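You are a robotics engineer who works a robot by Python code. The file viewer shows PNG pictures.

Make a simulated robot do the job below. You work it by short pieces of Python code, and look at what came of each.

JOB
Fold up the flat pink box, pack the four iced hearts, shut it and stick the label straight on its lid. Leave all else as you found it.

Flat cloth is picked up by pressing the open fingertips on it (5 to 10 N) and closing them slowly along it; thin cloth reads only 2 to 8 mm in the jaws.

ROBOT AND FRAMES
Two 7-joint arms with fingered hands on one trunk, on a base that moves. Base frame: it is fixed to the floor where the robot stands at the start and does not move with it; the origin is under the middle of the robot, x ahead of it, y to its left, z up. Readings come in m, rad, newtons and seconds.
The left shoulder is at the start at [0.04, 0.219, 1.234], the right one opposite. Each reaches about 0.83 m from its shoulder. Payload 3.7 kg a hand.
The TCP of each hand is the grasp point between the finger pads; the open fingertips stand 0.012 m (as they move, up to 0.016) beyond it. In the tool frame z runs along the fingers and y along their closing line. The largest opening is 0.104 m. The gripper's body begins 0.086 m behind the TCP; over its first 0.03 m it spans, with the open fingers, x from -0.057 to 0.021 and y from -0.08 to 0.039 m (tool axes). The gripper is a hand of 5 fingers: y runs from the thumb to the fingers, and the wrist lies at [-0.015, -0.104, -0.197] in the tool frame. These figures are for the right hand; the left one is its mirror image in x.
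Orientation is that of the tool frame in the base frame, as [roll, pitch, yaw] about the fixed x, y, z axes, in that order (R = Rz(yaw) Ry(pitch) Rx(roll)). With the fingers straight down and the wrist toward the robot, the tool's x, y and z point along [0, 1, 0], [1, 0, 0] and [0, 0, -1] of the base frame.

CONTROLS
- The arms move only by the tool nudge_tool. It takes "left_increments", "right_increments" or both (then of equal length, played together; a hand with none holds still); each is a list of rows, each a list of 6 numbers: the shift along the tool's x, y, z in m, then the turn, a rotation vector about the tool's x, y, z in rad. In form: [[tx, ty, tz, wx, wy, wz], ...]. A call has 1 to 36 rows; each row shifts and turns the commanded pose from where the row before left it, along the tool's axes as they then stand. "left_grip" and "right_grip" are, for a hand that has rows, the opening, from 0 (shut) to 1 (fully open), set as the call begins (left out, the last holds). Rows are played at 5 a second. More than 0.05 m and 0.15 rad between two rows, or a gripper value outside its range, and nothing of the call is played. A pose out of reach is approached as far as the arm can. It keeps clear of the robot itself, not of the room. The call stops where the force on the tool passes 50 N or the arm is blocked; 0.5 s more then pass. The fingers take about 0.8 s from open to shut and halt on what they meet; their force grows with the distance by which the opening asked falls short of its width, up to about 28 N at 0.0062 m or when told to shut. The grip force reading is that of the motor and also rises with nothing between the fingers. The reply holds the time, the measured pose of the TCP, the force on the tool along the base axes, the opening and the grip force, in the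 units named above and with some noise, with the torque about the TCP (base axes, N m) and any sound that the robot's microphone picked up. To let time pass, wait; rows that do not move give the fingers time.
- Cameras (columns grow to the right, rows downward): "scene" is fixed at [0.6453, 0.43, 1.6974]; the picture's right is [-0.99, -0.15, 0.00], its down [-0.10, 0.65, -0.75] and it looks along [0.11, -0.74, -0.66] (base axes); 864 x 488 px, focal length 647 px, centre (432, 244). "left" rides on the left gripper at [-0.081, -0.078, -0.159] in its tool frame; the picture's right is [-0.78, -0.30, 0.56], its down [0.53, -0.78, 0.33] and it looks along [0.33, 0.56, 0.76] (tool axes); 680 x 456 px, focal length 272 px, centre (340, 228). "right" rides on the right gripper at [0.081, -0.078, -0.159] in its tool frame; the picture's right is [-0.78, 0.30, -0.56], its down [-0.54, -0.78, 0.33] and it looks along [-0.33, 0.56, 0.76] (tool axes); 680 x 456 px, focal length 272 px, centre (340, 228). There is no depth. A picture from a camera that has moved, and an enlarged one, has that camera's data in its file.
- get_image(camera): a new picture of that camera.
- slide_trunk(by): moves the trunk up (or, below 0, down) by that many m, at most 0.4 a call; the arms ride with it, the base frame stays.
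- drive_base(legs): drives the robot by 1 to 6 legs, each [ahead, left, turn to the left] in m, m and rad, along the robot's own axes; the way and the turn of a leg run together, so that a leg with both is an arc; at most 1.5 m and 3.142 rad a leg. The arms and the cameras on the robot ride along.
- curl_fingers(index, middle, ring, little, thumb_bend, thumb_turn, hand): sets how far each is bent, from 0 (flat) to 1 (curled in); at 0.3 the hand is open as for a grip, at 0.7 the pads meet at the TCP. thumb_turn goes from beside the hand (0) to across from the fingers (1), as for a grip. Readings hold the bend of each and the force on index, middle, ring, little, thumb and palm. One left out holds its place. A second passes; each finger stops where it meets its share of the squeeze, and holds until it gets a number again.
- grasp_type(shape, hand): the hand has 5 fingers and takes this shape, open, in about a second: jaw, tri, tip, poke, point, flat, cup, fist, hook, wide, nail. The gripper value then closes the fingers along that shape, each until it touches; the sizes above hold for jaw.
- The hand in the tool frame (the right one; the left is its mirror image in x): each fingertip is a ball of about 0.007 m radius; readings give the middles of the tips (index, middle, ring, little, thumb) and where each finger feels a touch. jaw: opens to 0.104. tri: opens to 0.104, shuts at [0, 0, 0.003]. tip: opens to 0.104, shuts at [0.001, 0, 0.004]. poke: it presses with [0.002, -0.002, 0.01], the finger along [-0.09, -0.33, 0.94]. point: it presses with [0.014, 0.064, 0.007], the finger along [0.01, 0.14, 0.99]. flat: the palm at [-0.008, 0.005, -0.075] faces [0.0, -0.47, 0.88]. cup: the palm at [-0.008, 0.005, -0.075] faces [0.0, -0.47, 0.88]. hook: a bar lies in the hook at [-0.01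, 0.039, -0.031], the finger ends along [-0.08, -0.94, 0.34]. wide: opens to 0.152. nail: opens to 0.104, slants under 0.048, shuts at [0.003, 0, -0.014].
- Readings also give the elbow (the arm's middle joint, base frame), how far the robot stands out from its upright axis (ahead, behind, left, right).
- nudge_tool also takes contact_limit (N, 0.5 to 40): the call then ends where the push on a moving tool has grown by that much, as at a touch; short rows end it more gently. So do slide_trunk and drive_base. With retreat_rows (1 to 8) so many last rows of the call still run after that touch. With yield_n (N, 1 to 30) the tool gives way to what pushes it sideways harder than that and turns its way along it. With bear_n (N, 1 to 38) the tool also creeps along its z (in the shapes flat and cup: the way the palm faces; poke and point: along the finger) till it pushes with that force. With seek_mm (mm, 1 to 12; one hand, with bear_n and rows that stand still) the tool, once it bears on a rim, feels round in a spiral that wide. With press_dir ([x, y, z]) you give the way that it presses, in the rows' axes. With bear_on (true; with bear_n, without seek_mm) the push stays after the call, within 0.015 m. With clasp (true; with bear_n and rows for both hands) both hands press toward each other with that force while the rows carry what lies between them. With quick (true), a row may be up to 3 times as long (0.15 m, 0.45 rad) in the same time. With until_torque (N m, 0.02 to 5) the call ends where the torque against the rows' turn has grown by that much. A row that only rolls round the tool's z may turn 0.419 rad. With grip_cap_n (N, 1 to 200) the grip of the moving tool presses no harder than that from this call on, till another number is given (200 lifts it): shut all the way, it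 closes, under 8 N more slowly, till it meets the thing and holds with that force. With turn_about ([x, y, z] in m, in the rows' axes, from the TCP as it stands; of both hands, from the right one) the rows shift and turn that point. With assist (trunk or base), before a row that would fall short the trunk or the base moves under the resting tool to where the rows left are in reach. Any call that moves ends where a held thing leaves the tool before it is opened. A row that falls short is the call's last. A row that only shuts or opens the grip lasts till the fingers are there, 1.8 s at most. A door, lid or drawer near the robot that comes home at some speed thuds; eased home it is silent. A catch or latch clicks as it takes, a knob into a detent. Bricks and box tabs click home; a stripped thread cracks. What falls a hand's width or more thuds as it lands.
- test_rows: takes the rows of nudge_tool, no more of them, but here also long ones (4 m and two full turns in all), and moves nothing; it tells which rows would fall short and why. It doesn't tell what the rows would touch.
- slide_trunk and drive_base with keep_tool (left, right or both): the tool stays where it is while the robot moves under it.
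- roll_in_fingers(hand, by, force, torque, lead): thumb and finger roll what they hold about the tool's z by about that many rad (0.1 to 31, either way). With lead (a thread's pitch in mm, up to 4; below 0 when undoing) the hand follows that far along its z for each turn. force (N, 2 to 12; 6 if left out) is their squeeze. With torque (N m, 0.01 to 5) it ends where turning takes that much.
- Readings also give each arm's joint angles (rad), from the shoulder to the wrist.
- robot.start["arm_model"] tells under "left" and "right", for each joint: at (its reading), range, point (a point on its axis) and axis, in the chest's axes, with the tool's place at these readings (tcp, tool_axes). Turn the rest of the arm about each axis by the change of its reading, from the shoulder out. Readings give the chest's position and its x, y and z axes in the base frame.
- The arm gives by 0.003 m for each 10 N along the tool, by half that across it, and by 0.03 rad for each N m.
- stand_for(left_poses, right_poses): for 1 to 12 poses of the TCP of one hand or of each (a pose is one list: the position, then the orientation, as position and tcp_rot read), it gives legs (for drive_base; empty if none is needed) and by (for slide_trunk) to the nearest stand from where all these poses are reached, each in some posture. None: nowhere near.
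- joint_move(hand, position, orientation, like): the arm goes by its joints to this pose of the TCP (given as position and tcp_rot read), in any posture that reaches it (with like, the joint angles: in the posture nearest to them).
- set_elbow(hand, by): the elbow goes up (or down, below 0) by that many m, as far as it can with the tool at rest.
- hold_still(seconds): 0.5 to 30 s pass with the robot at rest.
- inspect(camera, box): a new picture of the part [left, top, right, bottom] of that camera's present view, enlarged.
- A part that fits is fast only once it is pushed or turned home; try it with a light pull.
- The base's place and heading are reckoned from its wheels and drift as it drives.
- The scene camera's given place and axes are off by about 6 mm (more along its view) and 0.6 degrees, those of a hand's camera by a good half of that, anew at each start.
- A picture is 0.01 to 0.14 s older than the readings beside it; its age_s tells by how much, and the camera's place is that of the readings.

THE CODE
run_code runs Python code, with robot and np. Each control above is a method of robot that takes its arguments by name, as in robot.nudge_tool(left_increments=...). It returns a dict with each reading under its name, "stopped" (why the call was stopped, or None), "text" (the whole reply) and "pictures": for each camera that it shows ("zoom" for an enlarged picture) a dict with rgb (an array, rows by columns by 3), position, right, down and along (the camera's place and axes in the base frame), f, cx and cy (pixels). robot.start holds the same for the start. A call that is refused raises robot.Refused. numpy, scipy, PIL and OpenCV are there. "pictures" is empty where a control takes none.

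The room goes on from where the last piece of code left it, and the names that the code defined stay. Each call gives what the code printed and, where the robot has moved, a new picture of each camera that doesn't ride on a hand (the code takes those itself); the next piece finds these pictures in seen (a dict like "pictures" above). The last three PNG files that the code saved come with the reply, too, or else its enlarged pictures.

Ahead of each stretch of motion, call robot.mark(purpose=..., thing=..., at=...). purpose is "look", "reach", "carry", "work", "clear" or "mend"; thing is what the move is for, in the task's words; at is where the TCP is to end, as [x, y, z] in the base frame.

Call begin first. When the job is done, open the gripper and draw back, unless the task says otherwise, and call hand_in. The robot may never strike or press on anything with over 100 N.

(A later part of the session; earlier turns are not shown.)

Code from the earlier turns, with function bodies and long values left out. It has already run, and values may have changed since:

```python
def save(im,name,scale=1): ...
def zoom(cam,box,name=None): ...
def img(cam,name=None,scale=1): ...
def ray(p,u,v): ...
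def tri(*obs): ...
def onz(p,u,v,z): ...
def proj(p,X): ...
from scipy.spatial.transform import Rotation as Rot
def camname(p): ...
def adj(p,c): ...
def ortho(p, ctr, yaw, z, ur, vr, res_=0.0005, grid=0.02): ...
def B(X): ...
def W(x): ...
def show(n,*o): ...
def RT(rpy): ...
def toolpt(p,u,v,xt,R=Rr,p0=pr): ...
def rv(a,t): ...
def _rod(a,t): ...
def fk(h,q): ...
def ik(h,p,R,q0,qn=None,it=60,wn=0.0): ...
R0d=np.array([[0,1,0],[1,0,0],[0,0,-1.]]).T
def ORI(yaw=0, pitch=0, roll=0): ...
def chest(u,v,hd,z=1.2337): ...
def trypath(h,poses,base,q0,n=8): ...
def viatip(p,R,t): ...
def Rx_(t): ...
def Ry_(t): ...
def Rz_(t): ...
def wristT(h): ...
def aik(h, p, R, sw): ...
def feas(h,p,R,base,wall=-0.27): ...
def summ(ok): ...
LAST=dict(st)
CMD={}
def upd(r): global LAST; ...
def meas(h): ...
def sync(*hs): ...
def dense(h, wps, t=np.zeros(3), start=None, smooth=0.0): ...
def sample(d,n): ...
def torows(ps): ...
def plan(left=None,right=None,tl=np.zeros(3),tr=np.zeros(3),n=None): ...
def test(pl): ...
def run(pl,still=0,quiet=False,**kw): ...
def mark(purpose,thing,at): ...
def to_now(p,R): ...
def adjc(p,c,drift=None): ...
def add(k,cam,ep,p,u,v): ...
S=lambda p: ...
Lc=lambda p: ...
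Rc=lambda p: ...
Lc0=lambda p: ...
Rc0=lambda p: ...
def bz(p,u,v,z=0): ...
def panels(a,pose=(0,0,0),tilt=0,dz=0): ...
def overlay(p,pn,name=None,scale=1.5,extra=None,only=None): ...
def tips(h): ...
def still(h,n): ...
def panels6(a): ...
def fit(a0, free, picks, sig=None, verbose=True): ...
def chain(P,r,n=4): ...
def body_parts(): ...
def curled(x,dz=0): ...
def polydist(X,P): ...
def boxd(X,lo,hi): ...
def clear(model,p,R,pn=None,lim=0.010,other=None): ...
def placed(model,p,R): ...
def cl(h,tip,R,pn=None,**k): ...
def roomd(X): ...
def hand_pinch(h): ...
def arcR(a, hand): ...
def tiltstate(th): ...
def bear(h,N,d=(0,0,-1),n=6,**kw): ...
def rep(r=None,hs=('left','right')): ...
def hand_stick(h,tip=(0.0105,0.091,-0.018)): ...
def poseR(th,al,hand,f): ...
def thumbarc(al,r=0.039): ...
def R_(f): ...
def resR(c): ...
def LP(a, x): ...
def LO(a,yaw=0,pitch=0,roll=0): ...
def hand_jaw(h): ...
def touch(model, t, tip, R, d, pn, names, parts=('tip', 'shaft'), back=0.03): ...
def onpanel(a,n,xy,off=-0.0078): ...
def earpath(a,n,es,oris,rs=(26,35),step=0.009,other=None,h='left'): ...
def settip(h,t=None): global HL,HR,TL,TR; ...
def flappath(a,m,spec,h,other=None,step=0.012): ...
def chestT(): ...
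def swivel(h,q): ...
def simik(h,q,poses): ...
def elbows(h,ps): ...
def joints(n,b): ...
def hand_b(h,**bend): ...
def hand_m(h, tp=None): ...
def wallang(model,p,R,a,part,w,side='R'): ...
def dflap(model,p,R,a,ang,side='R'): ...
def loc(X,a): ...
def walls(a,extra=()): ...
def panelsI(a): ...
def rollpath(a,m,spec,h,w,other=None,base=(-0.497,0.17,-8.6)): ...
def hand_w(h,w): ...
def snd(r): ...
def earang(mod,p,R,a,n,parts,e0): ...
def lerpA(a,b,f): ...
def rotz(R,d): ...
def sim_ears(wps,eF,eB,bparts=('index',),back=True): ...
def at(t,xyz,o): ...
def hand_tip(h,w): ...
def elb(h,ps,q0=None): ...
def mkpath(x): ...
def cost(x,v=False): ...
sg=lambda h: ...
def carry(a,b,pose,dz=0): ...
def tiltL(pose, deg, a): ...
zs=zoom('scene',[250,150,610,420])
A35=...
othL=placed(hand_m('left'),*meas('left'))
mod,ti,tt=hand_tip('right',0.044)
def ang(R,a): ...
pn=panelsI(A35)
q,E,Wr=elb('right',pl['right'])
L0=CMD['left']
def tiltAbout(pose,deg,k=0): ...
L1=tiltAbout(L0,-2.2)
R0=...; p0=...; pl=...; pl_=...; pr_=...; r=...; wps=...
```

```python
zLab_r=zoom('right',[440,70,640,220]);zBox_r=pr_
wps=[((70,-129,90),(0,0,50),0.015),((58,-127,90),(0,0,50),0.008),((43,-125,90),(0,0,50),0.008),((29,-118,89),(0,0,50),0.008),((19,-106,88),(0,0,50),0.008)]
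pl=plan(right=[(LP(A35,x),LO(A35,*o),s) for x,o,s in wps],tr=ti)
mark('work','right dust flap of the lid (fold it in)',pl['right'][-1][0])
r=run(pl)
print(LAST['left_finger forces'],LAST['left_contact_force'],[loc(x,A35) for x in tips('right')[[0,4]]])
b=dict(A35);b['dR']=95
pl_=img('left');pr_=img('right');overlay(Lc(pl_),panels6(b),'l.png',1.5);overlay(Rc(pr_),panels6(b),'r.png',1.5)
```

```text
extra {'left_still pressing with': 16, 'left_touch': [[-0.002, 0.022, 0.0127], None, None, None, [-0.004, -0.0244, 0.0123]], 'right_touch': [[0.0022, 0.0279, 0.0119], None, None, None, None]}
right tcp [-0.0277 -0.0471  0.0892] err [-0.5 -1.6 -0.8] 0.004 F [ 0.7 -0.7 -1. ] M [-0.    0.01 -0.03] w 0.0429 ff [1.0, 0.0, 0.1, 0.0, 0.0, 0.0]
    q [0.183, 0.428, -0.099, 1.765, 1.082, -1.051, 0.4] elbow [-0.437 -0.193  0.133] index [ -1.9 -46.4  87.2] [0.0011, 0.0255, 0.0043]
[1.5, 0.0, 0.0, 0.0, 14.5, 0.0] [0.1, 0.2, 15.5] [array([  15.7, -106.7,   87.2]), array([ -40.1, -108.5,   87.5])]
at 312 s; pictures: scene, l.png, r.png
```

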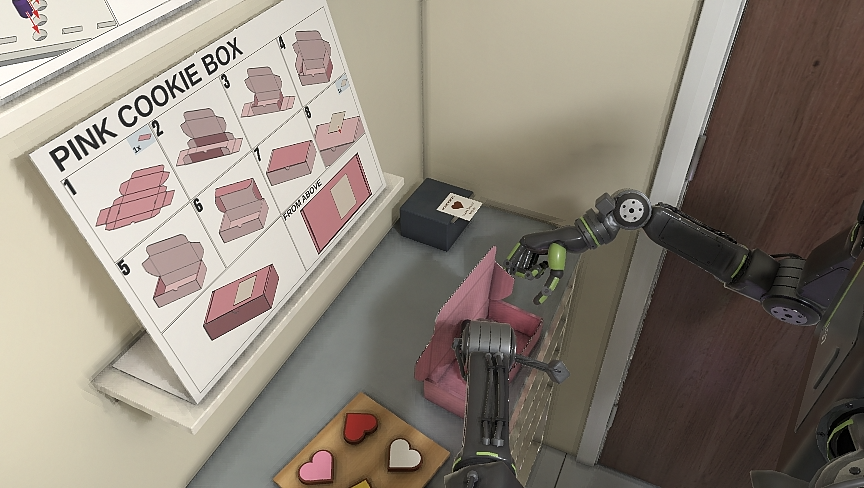

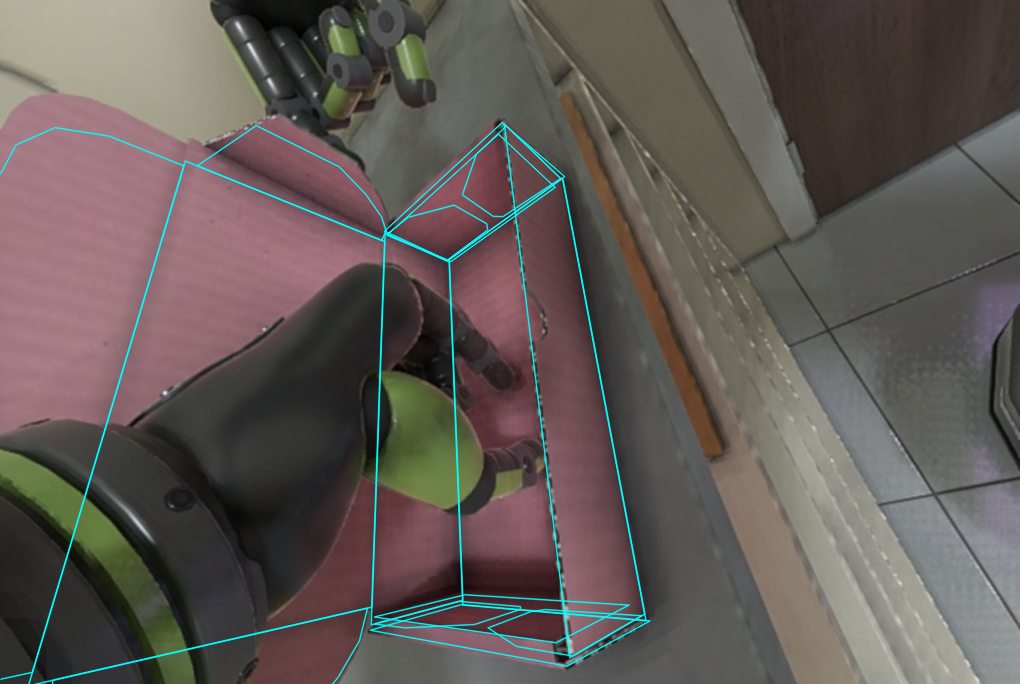

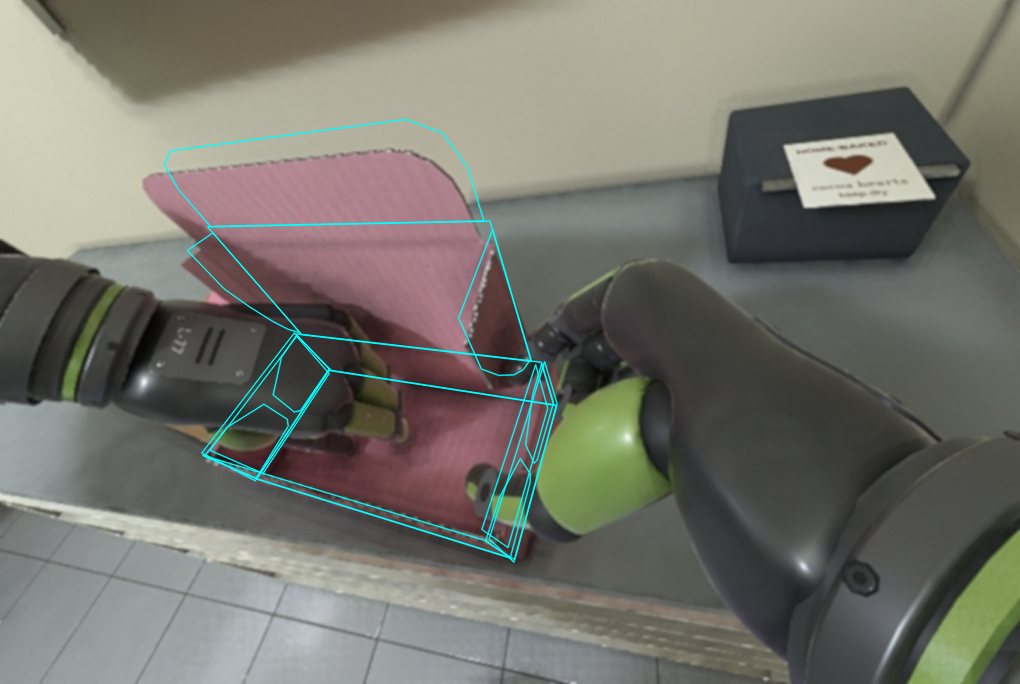

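```python
wps=[((19,-93,88),(0,2,50),0.008),((26,-80,88),(0,7,50),0.008),((37,-72,88),(0,11,50),0.007),((41,-70,88),(0,13,50),0.006)]
pl=plan(right=[(LP(A35,x),LO(A35,*o),s) for x,o,s in wps],tr=ti)
p,R=pl['right'][-1];b=dict(A35);b['dR']=165;print(clear(mod,p,R,panelsI(b),0.01,othL))
mark('work','right dust flap of the lid (fold it in)',pl['right'][-1][0])
r=run(pl)
print(LAST['left_finger forces'],LAST['left_contact_force'],[loc(x,A35) for x in tips('right')[[0,4]]])
b=dict(A35);b['dR']=160
pl_=img('left');pr_=img('right');overlay(Lc(pl_),panels6(b),'l.png',1.5);overlay(Rc(pr_),panels6(b),'r.png',1.5)
z=zoom('right',[250,120,430,300],'z.png')
```

```text
index-dR:-3 index-lid:2
extra {'left_still pressing with': 16, 'left_touch': [None, None, None, None, [-0.0034, -0.0257, 0.0117]], 'right_touch': [[0.0029, 0.0367, 0.006], None, None, None, None]}
right tcp [-0.0002 -0.0072  0.0838] err [ 0.   0.5 -2. ] 0.004 F [-0.7 -0.3 -0.5] M [ 0.01 -0.02  0.03] w 0.0436 ff [0.6, 0.0, 0.1, 0.0, 0.0, 0.0]
    q [0.112, 0.257, -0.138, 1.822, 0.759, -0.836, 0.499] elbow [-0.447 -0.138  0.109] index [ 28.7 -13.7  85.3] [-0.0006, 0.0295, 0.0036]
[0.0, 0.0, 0.0, 0.0, 16.7, 0.0] [-0.1, 2.5, 16.3] [array([ 42. , -70.4,  85.3]), array([-16.5, -60.2,  77.8])]
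at 314 s; pictures: scene, l.png, r.png, z.png
```

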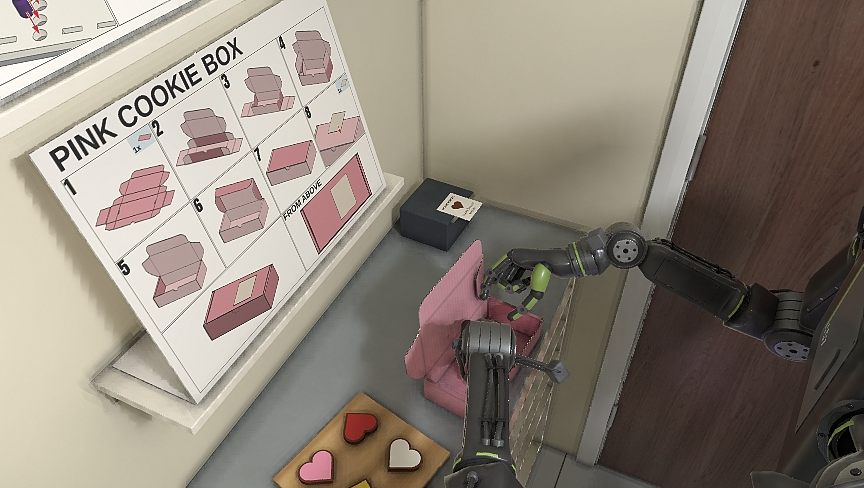

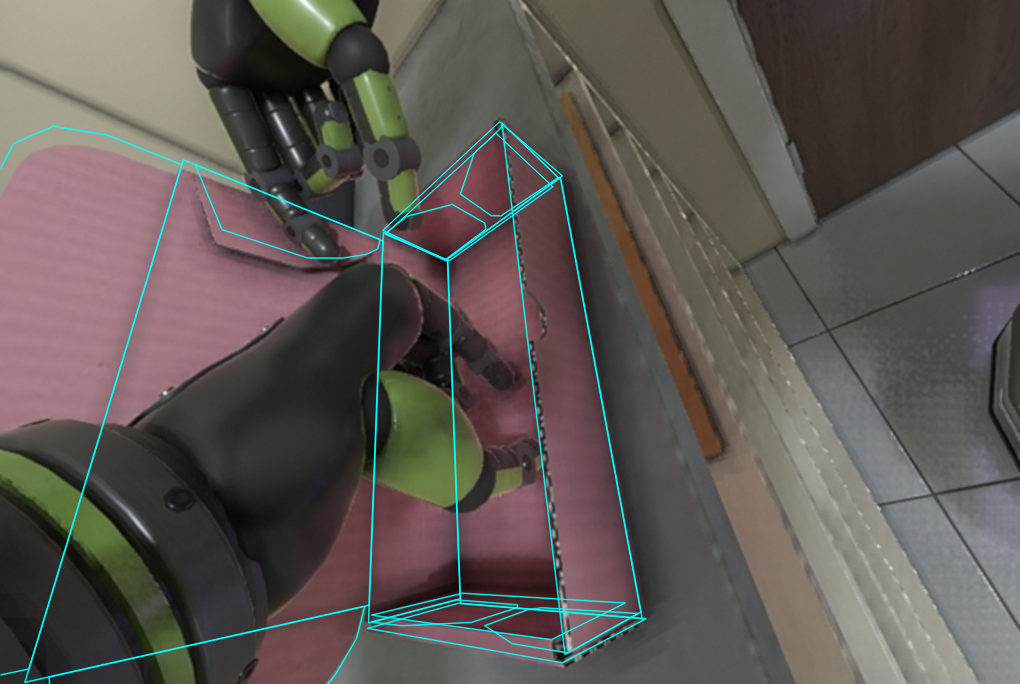

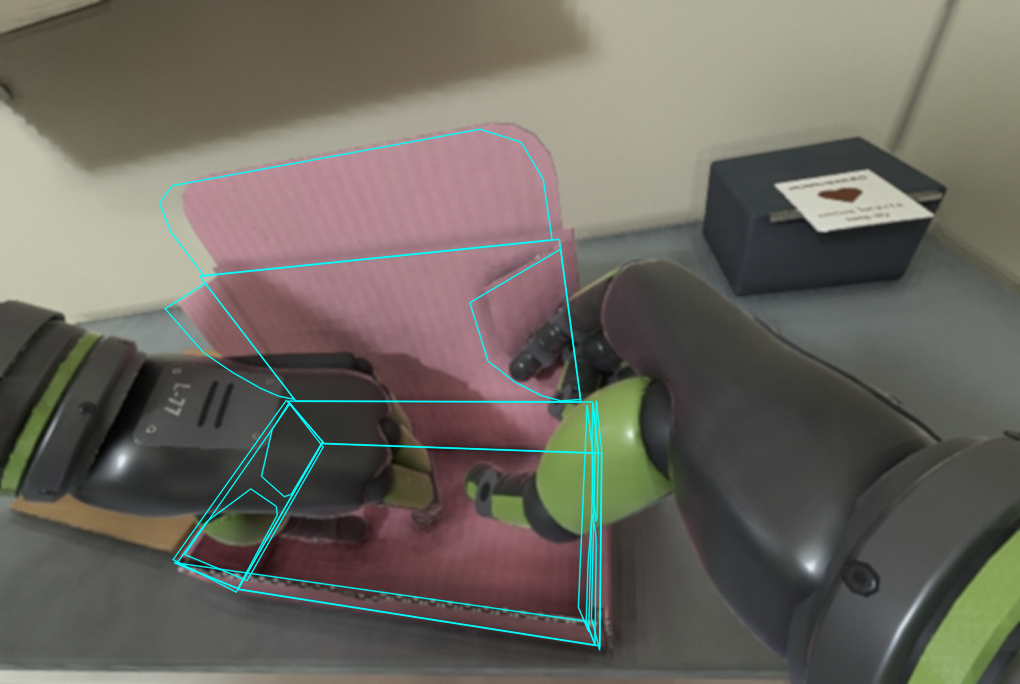

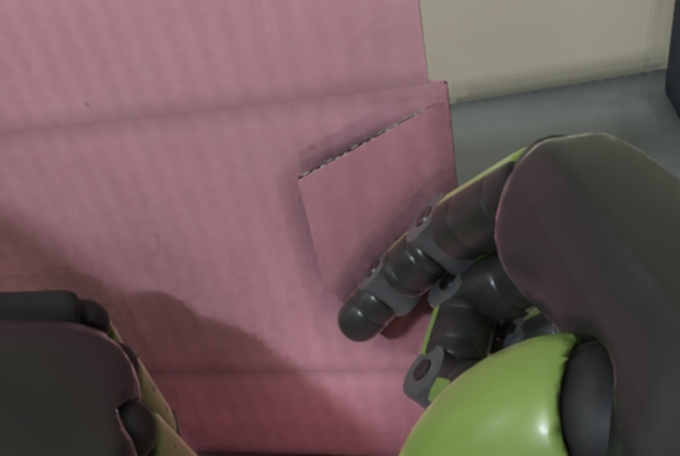

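```python
zs=zoom('scene',[440,225,540,320]);save(zs['rgb'],'zs.png')
zl=zoom('left',[100,80,280,200],'zl.png')
b=dict(A35);b.update(dR=160,lid=-8)
b=fit(b,['lid','dR','v','B'],[(Lc(pl_),1.5,[('dR',5,214,242),('dR',6,194,181)]),(Rc(z),1,[('dR',5,298,178),('lid',3,446,82)])],sig={'B':2,'v':2})
overlay(S(zs),panels6(b),'zs.png',1);overlay(Lc(zl),panels6(b),'zl.png',1.3)
```

```text
fit {'lid': '-13.0±3.3', 'dR': '162.7±2.5', 'v': '58.0±0.9', 'B': '90.3±2.1'} rms 0.94
at 314 s; pictures: zs.png, zl.png
```

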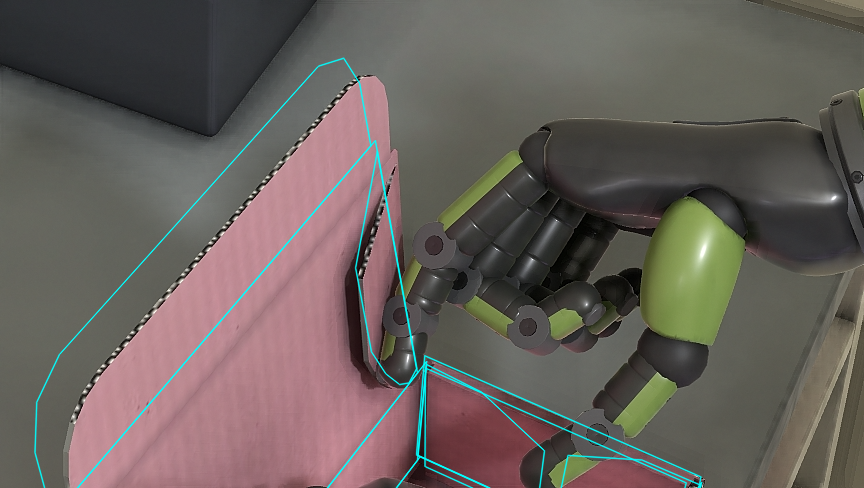

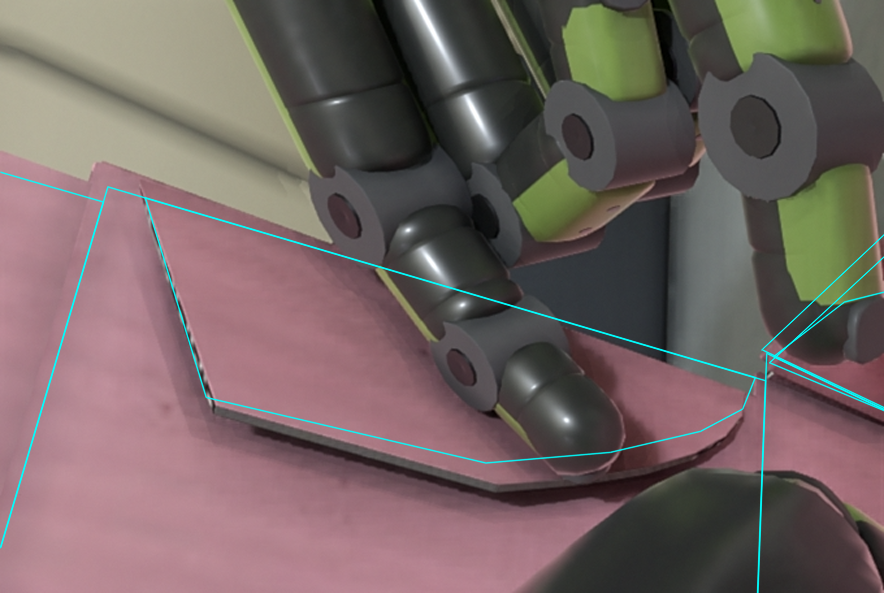

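```python
print('L',ang(meas('left')[1],A35),[loc(x,A35) for x in tips('left')[[0,4]]])
modL,tiL,ttL=hand_tip('left',0.044)
base=(-0.497,0.17,-8.6)
b=dict(A35);b.update(dR=92,lid=6,dL=150);pn=panelsI(b)
pLend=(LP(A35,(30,76,88))-LO(A35,0,9,-50)@tiL,LO(A35,0,9,-50));pLmid=(LP(A35,(19,93,88))-LO(A35,0,2,-50)@tiL,LO(A35,0,2,-50))
oL=np.vstack([placed(modL,*pLend),placed(modL,*pLmid)])
for o in [(72,0,-10),(72,0,-20),(60,0,-15),(50,0,-10),(50,0,0),(40,0,0),(40,0,-10),(30,0,0)]:
  for xy in [(0,0),(5,-10),(10,-20),(12,0)]:
    R=LO(A35,*o);p=LP(A35,(*xy,9.5))-R@ti
    pn2={k:v for k,v in pn.items() if k!='base'}
    print(o,xy,'thumb',loc(p+R@tt,A35),clear({k:v for k,v in mod.items()},p,R,pn2,0.012,oL).replace('index-table:4','').replace('thumb-table:4',''),summ(feas('right',p,R,base)))
```

```text
L [-73.4   0.   10.1] [array([-0.5, -1.2,  8. ]), array([-13. ,  39.3,   9.1])]
(72, 0, -10) (0, 0) thumb [-17.5 -55.2  10.2] index-table:2 thumb-table:2 palm-lid:7 little-lid:8 palm-dR:10 [ -15, 125] 0.94 [ -10, 105] 0.59 
(72, 0, -10) (5, -10) thumb [-12.5 -65.2  10.2] palm-dR:1 index-table:2 palm-lid:2 thumb-table:2 little-lid:3 wrist-dR:9 [ -20, 125] 0.96 [ -10, 125] 0.61 
(72, 0, -10) (10, -20) thumb [ -7.5 -75.2  10.2] palm-dR:-5 palm-lid:-3 little-lid:-2 index-table:2 thumb-table:2 wrist-dR:6 little-B:10 thumb-iR:11 ring-lid:12 [ -20, 125] 0.98 [ -10, 125] 0.64 
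(72, 0, -10) (12, 0) thumb [ -5.5 -55.2  10.2] palm-lid:-5 little-lid:-4 index-table:2 thumb-table:2 wrist-dR:5 palm-dR:6 little-B:9 ring-lid:10 [ -20, 125] 0.99 [ -10, 125] 0.61 
(72, 0, -20) (0, 0) thumb [-17.6 -55.1  10.2] index-table:2 thumb-table:3 thumb-F:6 [  -5, 125] 0.83 [   0, 125] 0.46 
(72, 0, -20) (5, -10) thumb [-12.6 -65.1  10.2] index-table:2 thumb-table:3 thumb-F:11 [  -5, 125] 0.84 [  -5, 125] 0.49 
(72, 0, -20) (10, -20) thumb [ -7.6 -75.1  10.2] index-table:2 thumb-table:3 palm-dR:10 little-lid:11 thumb-iR:12 [ -10, 125] 0.86 [  -5, 125] 0.52 
(72, 0, -20) (12, 0) thumb [ -5.6 -55.1  10.2] index-table:2 thumb-table:3 little-lid:9 palm-lid:11 [  -5, 125] 0.88 [   0, 125] 0.49 
(60, 0, -15) (0, 0) thumb [-28.7 -50.3  10.2] thumb-F:1 index-table:2 thumb-table:2 [   0, 125] 0.80 [  10, 125] 0.37 
(60, 0, -15) (5, -10) thumb [-23.7 -60.3  10.2] index-table:2 thumb-table:2 thumb-F:6 palm-lid:12 [  -5, 125] 0.82 [  10, 125] 0.40 
(60, 0, -15) (10, -20) thumb [-18.7 -70.3  10.2] index-table:2 thumb-table:2 palm-lid:7 little-lid:8 thumb-F:10 palm-dR:11 [  -5, 125] 0.83 [   5, 125] 0.39 
(60, 0, -15) (12, 0) thumb [-16.7 -50.3  10.2] index-table:2 thumb-table:2 palm-lid:5 little-lid:6 [  -5, 125] 0.85 [  10, 125] 0.40 
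(50, 0, -10) (0, 0) thumb [-36.9 -44.6  10.2] thumb-F:-3 index-table:2 thumb-table:2 [   0, 125] 0.80 [  20, 125] 0.40 
(50, 0, -10) (5, -10) thumb [-31.9 -54.6  10.2] thumb-F:2 index-table:2 thumb-table:2 palm-lid:8 little-lid:9 [  -5, 125] 0.81 [  15, 125] 0.43 
(50, 0, -10) (10, -20) thumb [-26.9 -64.6  10.2] index-table:2 thumb-table:2 palm-lid:3 little-lid:4 thumb-F:6 palm-dR:10 [  -5, 125] 0.82 [  15, 125] 0.44 
(50, 0, -10) (12, 0) thumb [-24.9 -44.6  10.2] palm-lid:1 index-table:2 little-lid:2 thumb-table:2 thumb-F:8 ring-lid:11 [  -5, 125] 0.85 [  20, 125] 0.44 
(50, 0, 0) (0, 0) thumb [-36.8 -44.7  10.1] palm-lid:1 thumb-F:1 index-table:2 thumb-table:2 little-lid:3 palm-dR:11 [ -10, 125] 0.89 [   0, 125] 0.46 
(50, 0, 0) (5, -10) thumb [-31.8 -54.7  10.1] palm-lid:-4 little-lid:-2 palm-dR:-0 index-table:2 thumb-table:2 thumb-F:6 ring-lid:7 [ -10, 125] 0.90 [   0, 125] 0.41 
(50, 0, 0) (10, -20) thumb [-26.8 -64.7  10.1] palm-dR:-11 palm-lid:-9 little-lid:-7 index-table:2 ring-lid:2 thumb-table:2 little-B:8 thumb-F:11 [ -15, 125] 0.92 [   0, 125] 0.36 
(50, 0, 0) (12, 0) thumb [-24.8 -44.7  10.1] palm-lid:-11 little-lid:-9 ring-lid:0 index-table:2 thumb-table:2 palm-dR:4 little-B:7 middle-lid:12 [ -15, 125] 0.94 [   0, 125] 0.39 
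(40, 0, 0) (0, 0) thumb [-44.  -37.6  10.1] thumb-F:-7 index-table:2 thumb-table:2 palm-lid:7 little-lid:9 [  -5, 125] 0.82 [  15, 125] 0.50 
(40, 0, 0) (5, -10) thumb [-39.  -47.6  10.1] thumb-F:-2 index-table:2 palm-lid:2 thumb-table:2 little-lid:4 palm-dR:9 ring-lid:10 [  -5, 125] 0.84 [  10, 125] 0.53 
(40, 0, 0) (10, -20) thumb [-34.  -57.6  10.1] palm-lid:-3 palm-dR:-2 little-lid:-1 index-table:2 thumb-table:2 thumb-F:3 ring-lid:5 [ -10, 125] 0.85 [  10, 125] 0.55 
(40, 0, 0) (12, 0) thumb [-32.  -37.6  10.1] palm-lid:-5 little-lid:-3 index-table:2 thumb-table:2 ring-lid:3 thumb-F:5 [  -5, 125] 0.87 [  15, 125] 0.54 
(40, 0, -10) (0, 0) thumb [-44.1 -37.5  10.2] thumb-F:-9 index-table:2 thumb-table:2 [   0, 125] 0.76 [  55, 125] 0.27 
(40, 0, -10) (5, -10) thumb [-39.1 -47.5  10.2] thumb-F:-4 index-table:2 thumb-table:2 palm-lid:12 [   0, 125] 0.77 [  60, 125] 0.29 
(40, 0, -10) (10, -20) thumb [-34.1 -57.5  10.2] thumb-F:0 index-table:2 thumb-table:2 palm-lid:6 little-lid:8 [   0, 125] 0.78 [  60, 125] 0.31 
(40, 0, -10) (12, 0) thumb [-32.1 -37.5  10.2] index-table:2 thumb-F:2 thumb-table:2 palm-lid:4 little-lid:6 [   0, 125] 0.81 [  60, 125] 0.31 
(30, 0, 0) (0, 0) thumb [-49.9 -29.4  10.1] thumb-F:-11 index-table:2 thumb-table:2 [   0, 125] 0.78 [  40, 125] 0.34 
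(30, 0, 0) (5, -10) thumb [-44.9 -39.4  10.1] thumb-F:-8 index-table:2 thumb-table:2 palm-lid:8 little-lid:10 [   0, 125] 0.79 [  45, 125] 0.36 
(30, 0, 0) (10, -20) thumb [-39.9 -49.4  10.1] thumb-F:-3 index-table:2 thumb-table:2 palm-lid:3 little-lid:5 palm-dR:6 ring-lid:9 [  -5, 125] 0.80 [  45, 125] 0.38 
(30, 0, 0) (12, 0) thumb [-37.9 -29.4  10.1] thumb-F:-1 palm-lid:1 index-table:2 thumb-table:2 little-lid:3 ring-lid:7 [   0, 125] 0.83 [  45, 125] 0.38
at 314 s; pictures: none, as the robot has not moved
```

```python
sync()
Lw=[((-3,6,40),(-73,0,10),0.02),((-8,45,72),(-70,-2,5),0.03),((-10,100,80),(-62,-2,-8),0.03),((0,135,88),(-48,0,-22),0.03),((35,163,92),(-22,0,-38),0.03),((66,158,90),(-4,0,-47),0.03),((73,140,90),(0,0,-50),0.02)]
Rw=[((10,-74,86),(5,10,45),0.012),((-12,-62,88),(28,5,24),0.02),((-12,-38,86),(52,1,0),0.02),((0,-12,68),(69,0,-16),0.02),((6,-3,35),(72,0,-18),0.025),((6,-2,12),(72,0,-18),0.015)]
pl=plan(left=[(LP(A35,x),LO(A35,*o),s) for x,o,s in Lw],right=[(LP(A35,x),LO(A35,*o),s) for x,o,s in Rw],tl=tiL,tr=ti)
b=dict(A35);b.update(dR=92,lid=-2);pn=panelsI(b);pn.pop('base')
for (pL,RL),(pR,RR) in zip(pl['left'],pl['right']):
    print(loc(pL+RL@tiL,A35),ang(RL,A35),clear(modL,pL,RL,pn,0.008,placed(mod,pR,RR)),'|R',loc(pR+RR@ti,A35),ang(RR,A35),clear(mod,pR,RR,pn,0.008))
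for h in pl:
    q,E,Wr=elb(h,pl[h]);print(np.round(q,2)[::4],E[:,1].min(),Wr[:,1].min())
r=test(pl)
```

```text
[ 0.3 -7.7  8.9] [-73.4   0.   10.1] index-table:1 thumb-table:2 |R [ 41.  -69.5  86. ] [-0.2 12.8 49.8] index-dR:-8 middle-dR:-7 index-lid:2
[-1.3 -1.  24.1] [-73.2   0.   10.1]  |R [ 29.2 -71.2  86. ] [ 1.8 11.8 48. ] index-dR:-10 middle-dR:-2
[-2.9  5.7 39.4] [-73.   0.  10.]  |R [ 17.4 -72.9  86. ] [ 3.8 10.7 46.1] index-dR:-10 middle-dR:1
[-5.4 24.6 55.2] [-71.6  -0.9   7.6]  |R [  8.4 -73.1  86.2] [ 6.9 10.  43.4] index-dR:-9 middle-dR:3
[-7.9 43.9 71.1] [-70.1  -1.9   5.1]  |R [  3.9 -70.7  86.6] [11.8  9.6 39. ] index-dR:-4 middle-dR:1
[-8.8 66.2 75.1] [-66.9  -1.8  -0. ]  |R [ -0.6 -68.2  87. ] [16.5  8.7 34.7] index-dR:0 middle-dR:2
[-9.6 88.7 78.4] [-63.7  -1.9  -5.3]  |R [ -5.1 -65.8  87.4] [21.1  7.5 30.4] middle-dR:2 index-dR:6
[ -8.5 105.4  81.2] [-59.9  -1.5 -10.1]  |R [ -9.5 -63.3  87.8] [25.6  6.  26.2] middle-dR:1 ring-dR:7
[ -5.4 116.2  83.7] [-55.6  -0.7 -14.4]  |R [-12.  -59.9  87.8] [30.2  5.1 21.8] ring-dR:2 middle-dR:4
[ -2.3 127.   86.2] [-51.3  -0.2 -18.8]  |R [-12.  -55.1  87.4] [35.   4.9 17. ] ring-dR:-4 little-dR:4
[  1.8 136.5  88.2] [-46.7   0.2 -22.8]  |R [-12.  -50.4  87. ] [39.6  4.3 12.2] little-dR:-5 ring-dR:2
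[  9.  142.2  89. ] [-41.7   0.8 -26.1]  |R [-12.  -45.7  86.6] [44.3  3.4  7.5] little-dR:-5
[ 16.2 147.9  89.8] [-36.5   1.  -29.4]  |R [-12.  -41.   86.3] [49.   2.   2.9] little-dR:1
[ 23.3 153.7  90.7] [-31.2   1.  -32.7]  |R [-10.7 -35.2  84.1] [53.8  1.1 -1.7] little-dR:7
[ 30.5 159.4  91.5] [-25.6   0.5 -36. ]  |R [ -7.2 -27.6  78.8] [58.7  1.2 -6.4] 
[ 38.6 162.4  91.8] [-20.    0.2 -39. ]  |R [ -3.7 -20.   73.5] [ 63.7   0.8 -11.1] 
[ 48.2 160.9  91.1] [-14.6   0.5 -41.8]  |R [ -0.2 -12.4  68.2] [ 68.8   0.  -15.8] 
[ 57.8 159.3  90.5] [ -9.    0.4 -44.6]  |R [ 4.1 -5.9 45.6] [ 71.    0.  -17.4] 
[ 66.9 155.6  90. ] [ -3.5   0.  -47.4]  |R [ 6.  -2.6 26.8] [ 72.  -0. -18.] 
[ 73. 140.  90.] [ -0.   0. -50.]  |R [ 6. -2. 12.] [ 72.  -0. -18.] index-table:4 thumb-table:5
[[ 0.99  0.39 -1.4   1.49  1.01 -0.8  -0.23]
 [ 1.07  0.55 -1.33  1.66  1.17 -0.96 -0.18]
 [ 1.02  0.73 -1.2   1.59  1.53 -0.97 -0.2 ]
 [ 0.92  0.82 -1.12  1.55  1.67 -0.85 -0.01]
 [ 0.83  0.87 -1.1   1.58  1.6  -0.6   0.36]] 0.4483343598181005 0.1817778223869605
[[ 0.11  0.26 -0.14  1.81  0.77 -0.83  0.49]
 [ 0.17  0.43 -0.21  1.87  0.92 -1.    0.36]
 [ 0.38  0.52 -0.39  1.84  0.99 -1.21  0.11]
 [ 0.55  0.52 -0.58  1.83  0.93 -1.3  -0.16]
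 [ 0.61  0.49 -0.74  1.79  0.83 -1.2  -0.5 ]] -0.22080307820359413 -0.1447918671540121
rows 19 TEST: every row is in reach
left fingertips at the last pose, as now bent (base frame): [[0.77, -0.147, 0.902], [0.765, -0.097, 0.928], [0.769, -0.079, 0.921], [0.773, -0.068, 0.916], [0.732, -0.13, 0.902]]
right fingertips at the last pose, as now bent (base frame): [[0.66, -0.256, 0.835], [0.632, -0.275, 0.886], [0.639, -0.286, 0.899], [0.645, -0.292, 0.909], [0.62, -0.299, 0.836]]
at 314 s; pictures: scene
```

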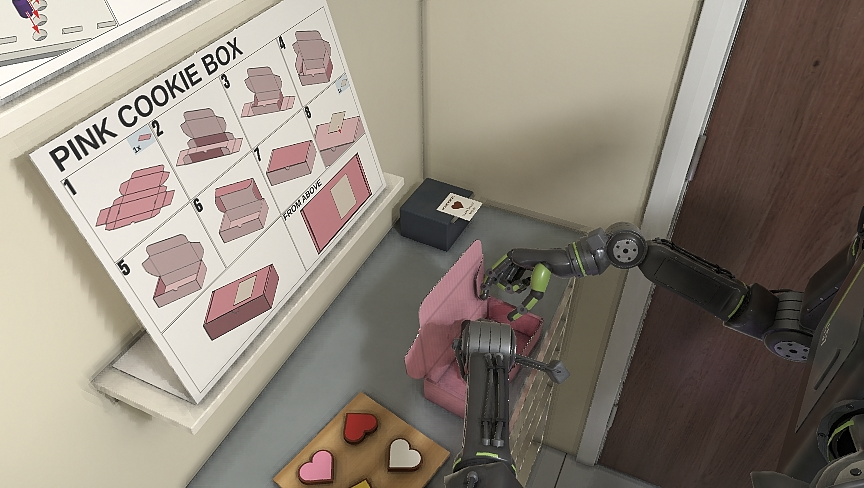

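```python
Rw=[((15,-73,86),(3,11,47),0.012),((-18,-68,88),(12,8,38),0.018)]
pl=plan(right=[(LP(A35,x),LO(A35,*o),s) for x,o,s in Rw],tr=ti)
othL=placed(hand_m('left'),*meas('left'))
print([clear(mod,p,R,pn,0.008,othL) for p,R in pl['right']][-2:])
mark('clear','right dust flap of the lid',pl['right'][-1][0])
r=run(pl)
pl_=img('left');pr_=img('right');zs=zoom('scene',[440,225,540,320]);zl=zoom('left',[100,60,280,180])
b=dict(A35);b.update(dR=90)
overlay(S(zs),panels6(b),'zs.png',1);overlay(Lc(zl),panels6(b),'zl.png',1.3);overlay(Rc(pr_),panels6(b),'r.png',1.5)
```

```text
['index-dR:4', '']
extra {'left_still pressing with': 16, 'left_touch': [[-0.0036, 0.0222, 0.0124], None, None, None, [-0.0028, -0.0252, 0.0113]]}
right tcp [-0.0589 -0.0065  0.088 ] err [ 0.2 -0.3  0.6] 0.007 F [-0.2 -0.2  0.1] M [0.01 0.03 0.01] w 0.0438 ff [0.0, 0.0, 0.1, 0.1, 0.0, 0.0]
    q [0.12, 0.431, -0.197, 1.967, 0.874, -1.061, 0.391] elbow [-0.451 -0.185  0.127] index [-29.2  -5.   88. ] [-0.0006, 0.0295, 0.0036]
at 315 s; pictures: scene, zs.png, zl.png, r.png
```

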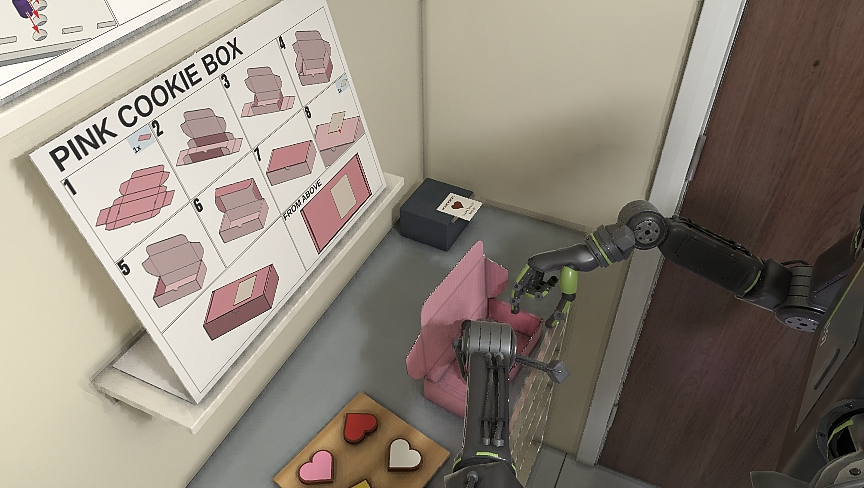

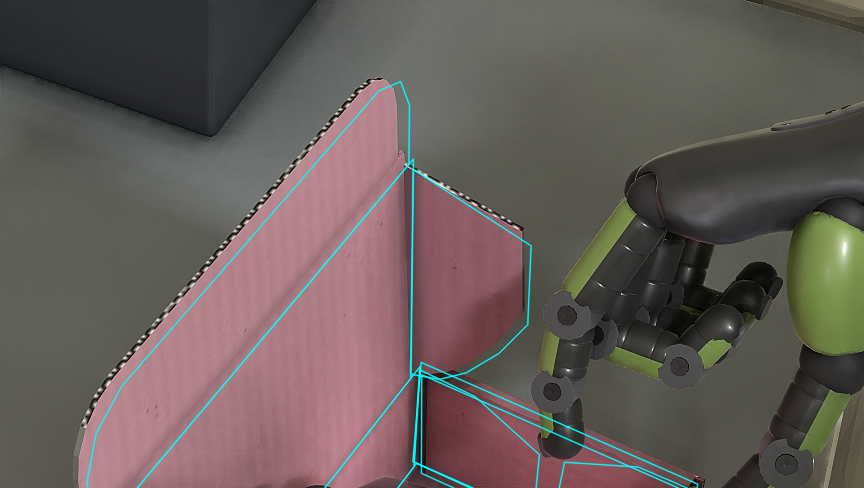

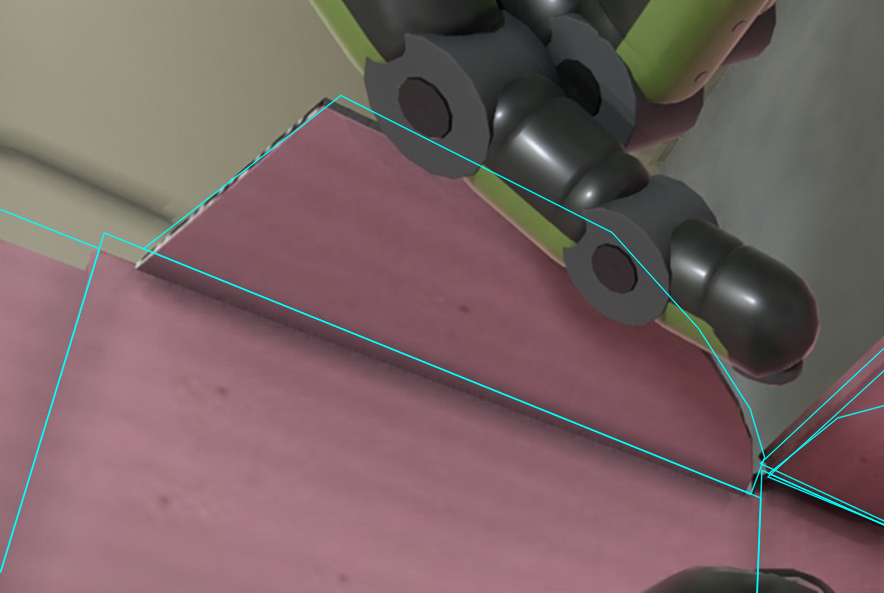

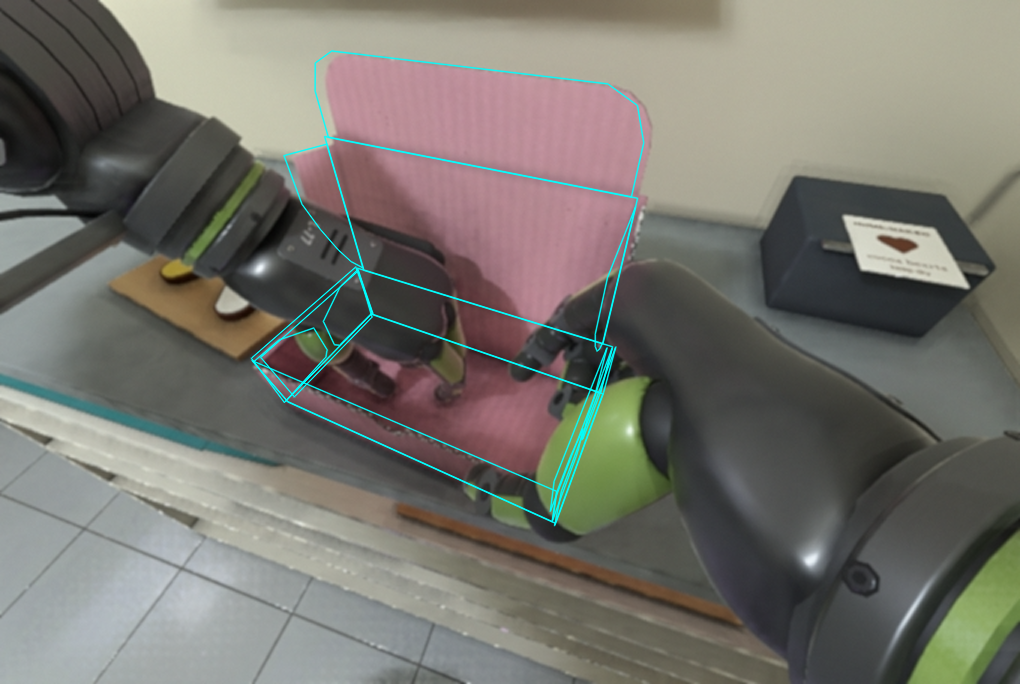

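```python
b=dict(A35);b.update(dR=88,lid=-4)
A36=fit(b,['lid','dR','v','u','yaw'],[(Lc(zl),1.3,[('dR',5,328,99),('dR',6,137,266),('lid',3,97,250)]),(S(zs),1,[('dR',5,523,228),('dR',6,406,164),('lid',3,403,152),('F',3,697,482)])],sig={'u':1.5,'v':1.5,'yaw':0.6})
A36.update(u=A35['u'],v=A35['v'],yaw=A35['yaw'])
sync()
Lw=[((-3,6,40),(-73,0,10),0.02),((-8,45,72),(-70,-2,5),0.03),((-10,100,80),(-62,-2,-8),0.03),((0,135,88),(-48,0,-22),0.03),((35,163,92),(-22,0,-38),0.03),((66,158,90),(-4,0,-47),0.03),((75,140,90),(0,0,-50),0.02)]
Rw=[((-24,-56,88),(30,5,21),0.02),((-20,-34,85),(52,1,0),0.02),((-2,-12,68),(69,0,-16),0.015),((6,-3,35),(72,0,-18),0.015),((6,-2,12),(72,0,-18),0.01)]
pl=plan(left=[(LP(A35,x),LO(A35,*o),s) for x,o,s in Lw],right=[(LP(A35,x),LO(A35,*o),s) for x,o,s in Rw],tl=tiL,tr=ti)
pn=panelsI(A36);pn.pop('base')
for (pL,RL),(pR,RR) in zip(pl['left'],pl['right']):
    print(loc(pL+RL@tiL,A35),clear(modL,pL,RL,pn,0.008,placed(mod,pR,RR)),'|R',loc(pR+RR@ti,A35),loc(pR+RR@tt,A35),clear(mod,pR,RR,pn,0.008))
r=test(pl)
```

```text
fit {'lid': '-3.9±0.7', 'dR': '87.1±2.2', 'v': '60.0±0.8', 'u': '-3.3±1.1', 'yaw': '-6.9±0.6'} rms 0.61
[ 0.4 -7.8  8.9] index-table:1 thumb-table:2 |R [-17.8 -68.4  88.6] [-74.8 -76.   82.4] 
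[-1.4 -0.7 25. ]  |R [-19.4 -65.2  88.4] [-75.4 -78.3  82.1] 
[-3.2  7.4 41.2]  |R [-21.  -62.   88.3] [-75.6 -80.4  82.2] 
[-5.8 27.9 58. ]  |R [-22.6 -58.8  88.1] [-75.2 -82.4  82.8] 
[-8.1 48.9 72.6]  |R [-23.9 -55.5  87.9] [-74.2 -83.9  83.6] 
[-9.  72.7 76. ]  |R [-23.  -50.8  87.3] [-70.6 -83.6  83.1] little-dR:6
[-9.9 96.5 79.5]  |R [-22.2 -46.1  86.6] [-66.6 -83.   83. ] little-dR:3
[ -7.2 109.8  82.2]  |R [-21.3 -41.3  86. ] [-62.4 -82.1  83.3] little-dR:8
[ -3.9 121.2  84.8]  |R [-20.5 -36.6  85.4] [-57.9 -80.8  84. ] 
[ -0.7 132.6  87.5]  |R [-18.3 -31.9  83.4] [-52.2 -78.8  82.9] 
[  6.  139.8  88.7]  |R [-14.4 -27.2  79.7] [-45.3 -76.1  79.1] 
[ 13.6 145.9  89.6]  |R [-10.5 -22.4  76.1] [-38.3 -73.3  75.6] 
[ 21.2 151.9  90.4]  |R [ -6.7 -17.7  72.4] [-31.2 -70.2  72.4] 
[ 28.8 158.   91.3]  |R [ -2.8 -13.   68.8] [-24.  -66.9  69.3] 
[ 36.8 162.7  91.9]  |R [ 0.6 -9.  57.2] [-18.9 -63.6  57.9] 
[ 47.  161.1  91.2]  |R [ 3.9 -5.3 43.5] [-14.4 -60.2  44.2] 
[ 57.2 159.4  90.6]  |R [ 6.  -2.8 31.4] [-11.6 -58.   32.1] 
[ 67.1 155.9  90. ]  |R [ 6.  -2.4 21.7] [-11.6 -57.6  22.4] 
[ 75. 140.  90.]  |R [ 6. -2. 12.] [-11.6 -57.2  12.7] index-table:4 thumb-table:5
rows 18 TEST: every row is in reach
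left fingertips at the last pose, as now bent (base frame): [[0.771, -0.148, 0.902], [0.767, -0.097, 0.928], [0.771, -0.08, 0.921], [0.775, -0.069, 0.917], [0.732, -0.13, 0.902]]
right fingertips at the last pose, as now bent (base frame): [[0.66, -0.255, 0.834], [0.632, -0.275, 0.885], [0.639, -0.285, 0.899], [0.645, -0.292, 0.908], [0.62, -0.299, 0.835]]
at 315 s; pictures: scene
```

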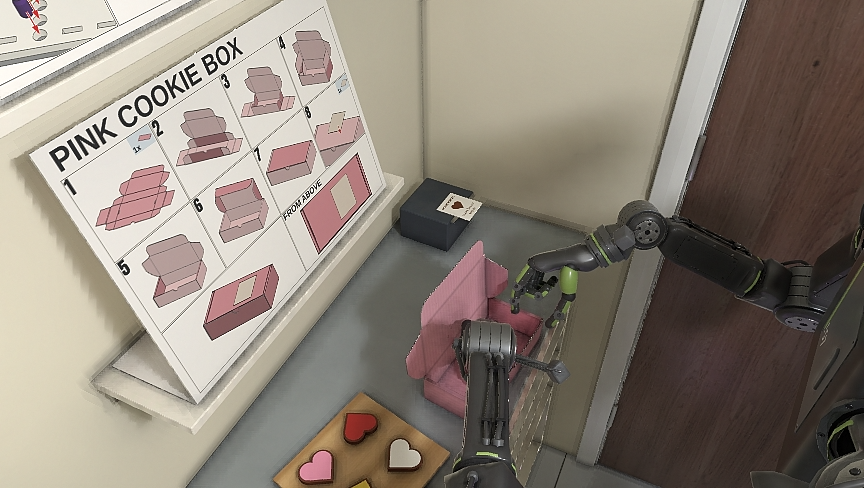

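```python
mark('reach','left dust flap (left hand) and box floor (right hand)',pl['left'][-1][0])
r=run({h:v[:3] for h,v in pl.items()})
if not r.get('stopped'):
    sync('left')
    pl2=plan(left=[(LP(A35,x),LO(A35,*o),s) for x,o,s in Lw[1:]],right=[(LP(A35,x),LO(A35,*o),s) for x,o,s in Rw],tl=tiL,tr=ti)
    r=run(pl2,left_grip=0.044/0.104)
    if not r.get('stopped'):
        mark('work','the pink box (hold its floor down)',CMD['right'][0])
        r=bear('right',16,n=7)
    print([loc(x,A35) for x in tips('left')[[0,4]]],[loc(x,A35) for x in tips('right')[[0,4]]])
    pl_=img('left');pr_=img('right');overlay(Lc(pl_),panels6(A36),'l.png',1.5);overlay(Rc(pr_),panels6(A36),'r.png',1.5)
```

```text
left tcp [-0.0128  0.0997  0.0354] err [-1.7  2.4 -9.5] 0.003 F [ 0.  -0.4 -0.3] M [-0.01  0.02  0.02] w 0.0282 ff [0.1, 0.1, 0.0, 0.0, 0.0, 0.0]
    q [1.005, 0.471, -1.374, 1.609, 1.009, -0.85, -0.187] elbow [-0.161  0.47   0.26 ] index [-7.9 78.3 30.9] [0.0004, 0.0219, 0.0046]
right tcp [-0.0605 -0.0054  0.0884] err [-0.2 -0.6  0.3] 0.009 F [-0.6 -0.6  0.2] M [-0.02  0.02  0.01] w 0.0438 ff [0.1, 0.0, 0.0, 0.0, 0.0, 0.1]
    q [0.232, 0.492, -0.284, 1.937, 0.932, -1.15, 0.258] elbow [-0.427 -0.21   0.143] index [-31.6   1.5  88.1] [-0.0006, 0.0295, 0.0036]
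left tcp [0.0611 0.1967 0.0908] err [ 0.7 -0.7 -1.2] 0.009 F [-0.2  1.1 -0.2] M [-0.01 -0.04 -0.01] w 0.0428 ff [0.0, 0.0, 0.1, 0.0, 0.0, 0.1]
    q [0.77, 0.824, -1.094, 1.621, 1.208, -0.421, 0.925] elbow [-0.228  0.572  0.258] index [ 89.8 190.3  88. ] [0.0002, 0.0293, 0.0038]
right tcp [-0.0102  0.0325  0.0155] err [ 0.8 -0.7 -0.1] 0.008 F [-1.4 -0.1  0.2] M [-0.01 -0.04  0.02] w 0.0438 ff [0.1, 0.1, 0.0, 0.1, 0.1, 0.1]
    q [0.553, 0.45, -0.792, 1.669, 0.796, -1.049, -0.634] elbow [-0.342 -0.201  0.173] index [ 3.8 58.5 12.2] [-0.0006, 0.0295, 0.0036]
{'left_mean force': [-0.15, 0.16, 0.12], 'right_mean force': [-3.1, 0.33, 13.78], 'right_still pressing with': 16, 'right_touch': [[0.0031, 0.0309, 0.012], None, None, None, [0.0032, -0.0343, 0.0123]]}
right tcp [-0.0099  0.0339  0.0126] err [0. 0. 0.] 0.000 F [-4.5 -1.  18. ] M [-0.36  0.22 -0.21] w 0.0439 ff [3.6, 0.0, 0.0, 0.0, 13.9, 0.1]
    q [0.55, 0.442, -0.798, 1.655, 0.78, -1.037, -0.634] elbow [-0.344 -0.195  0.169] index [ 4.3 59.8  9.3] [-0.0006, 0.0295, 0.0036]
[0.53, 0.93, 0.95, 0.96, 0.54, 1.0] [-0.0006, 0.0295, 0.0036] [[ 0.0043  0.0598  0.0093]
 [-0.0168  0.0326  0.0599]
 [-0.007   0.025   0.0729]]
[array([ 74.9, 140.1,  90.3]), array([ 15.6, 140.4,  91.3])] [array([ 8.4, -0.6,  9.3]), array([-11. , -58.3,   9.7])]
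at 323 s; pictures: scene, l.png, r.png
```

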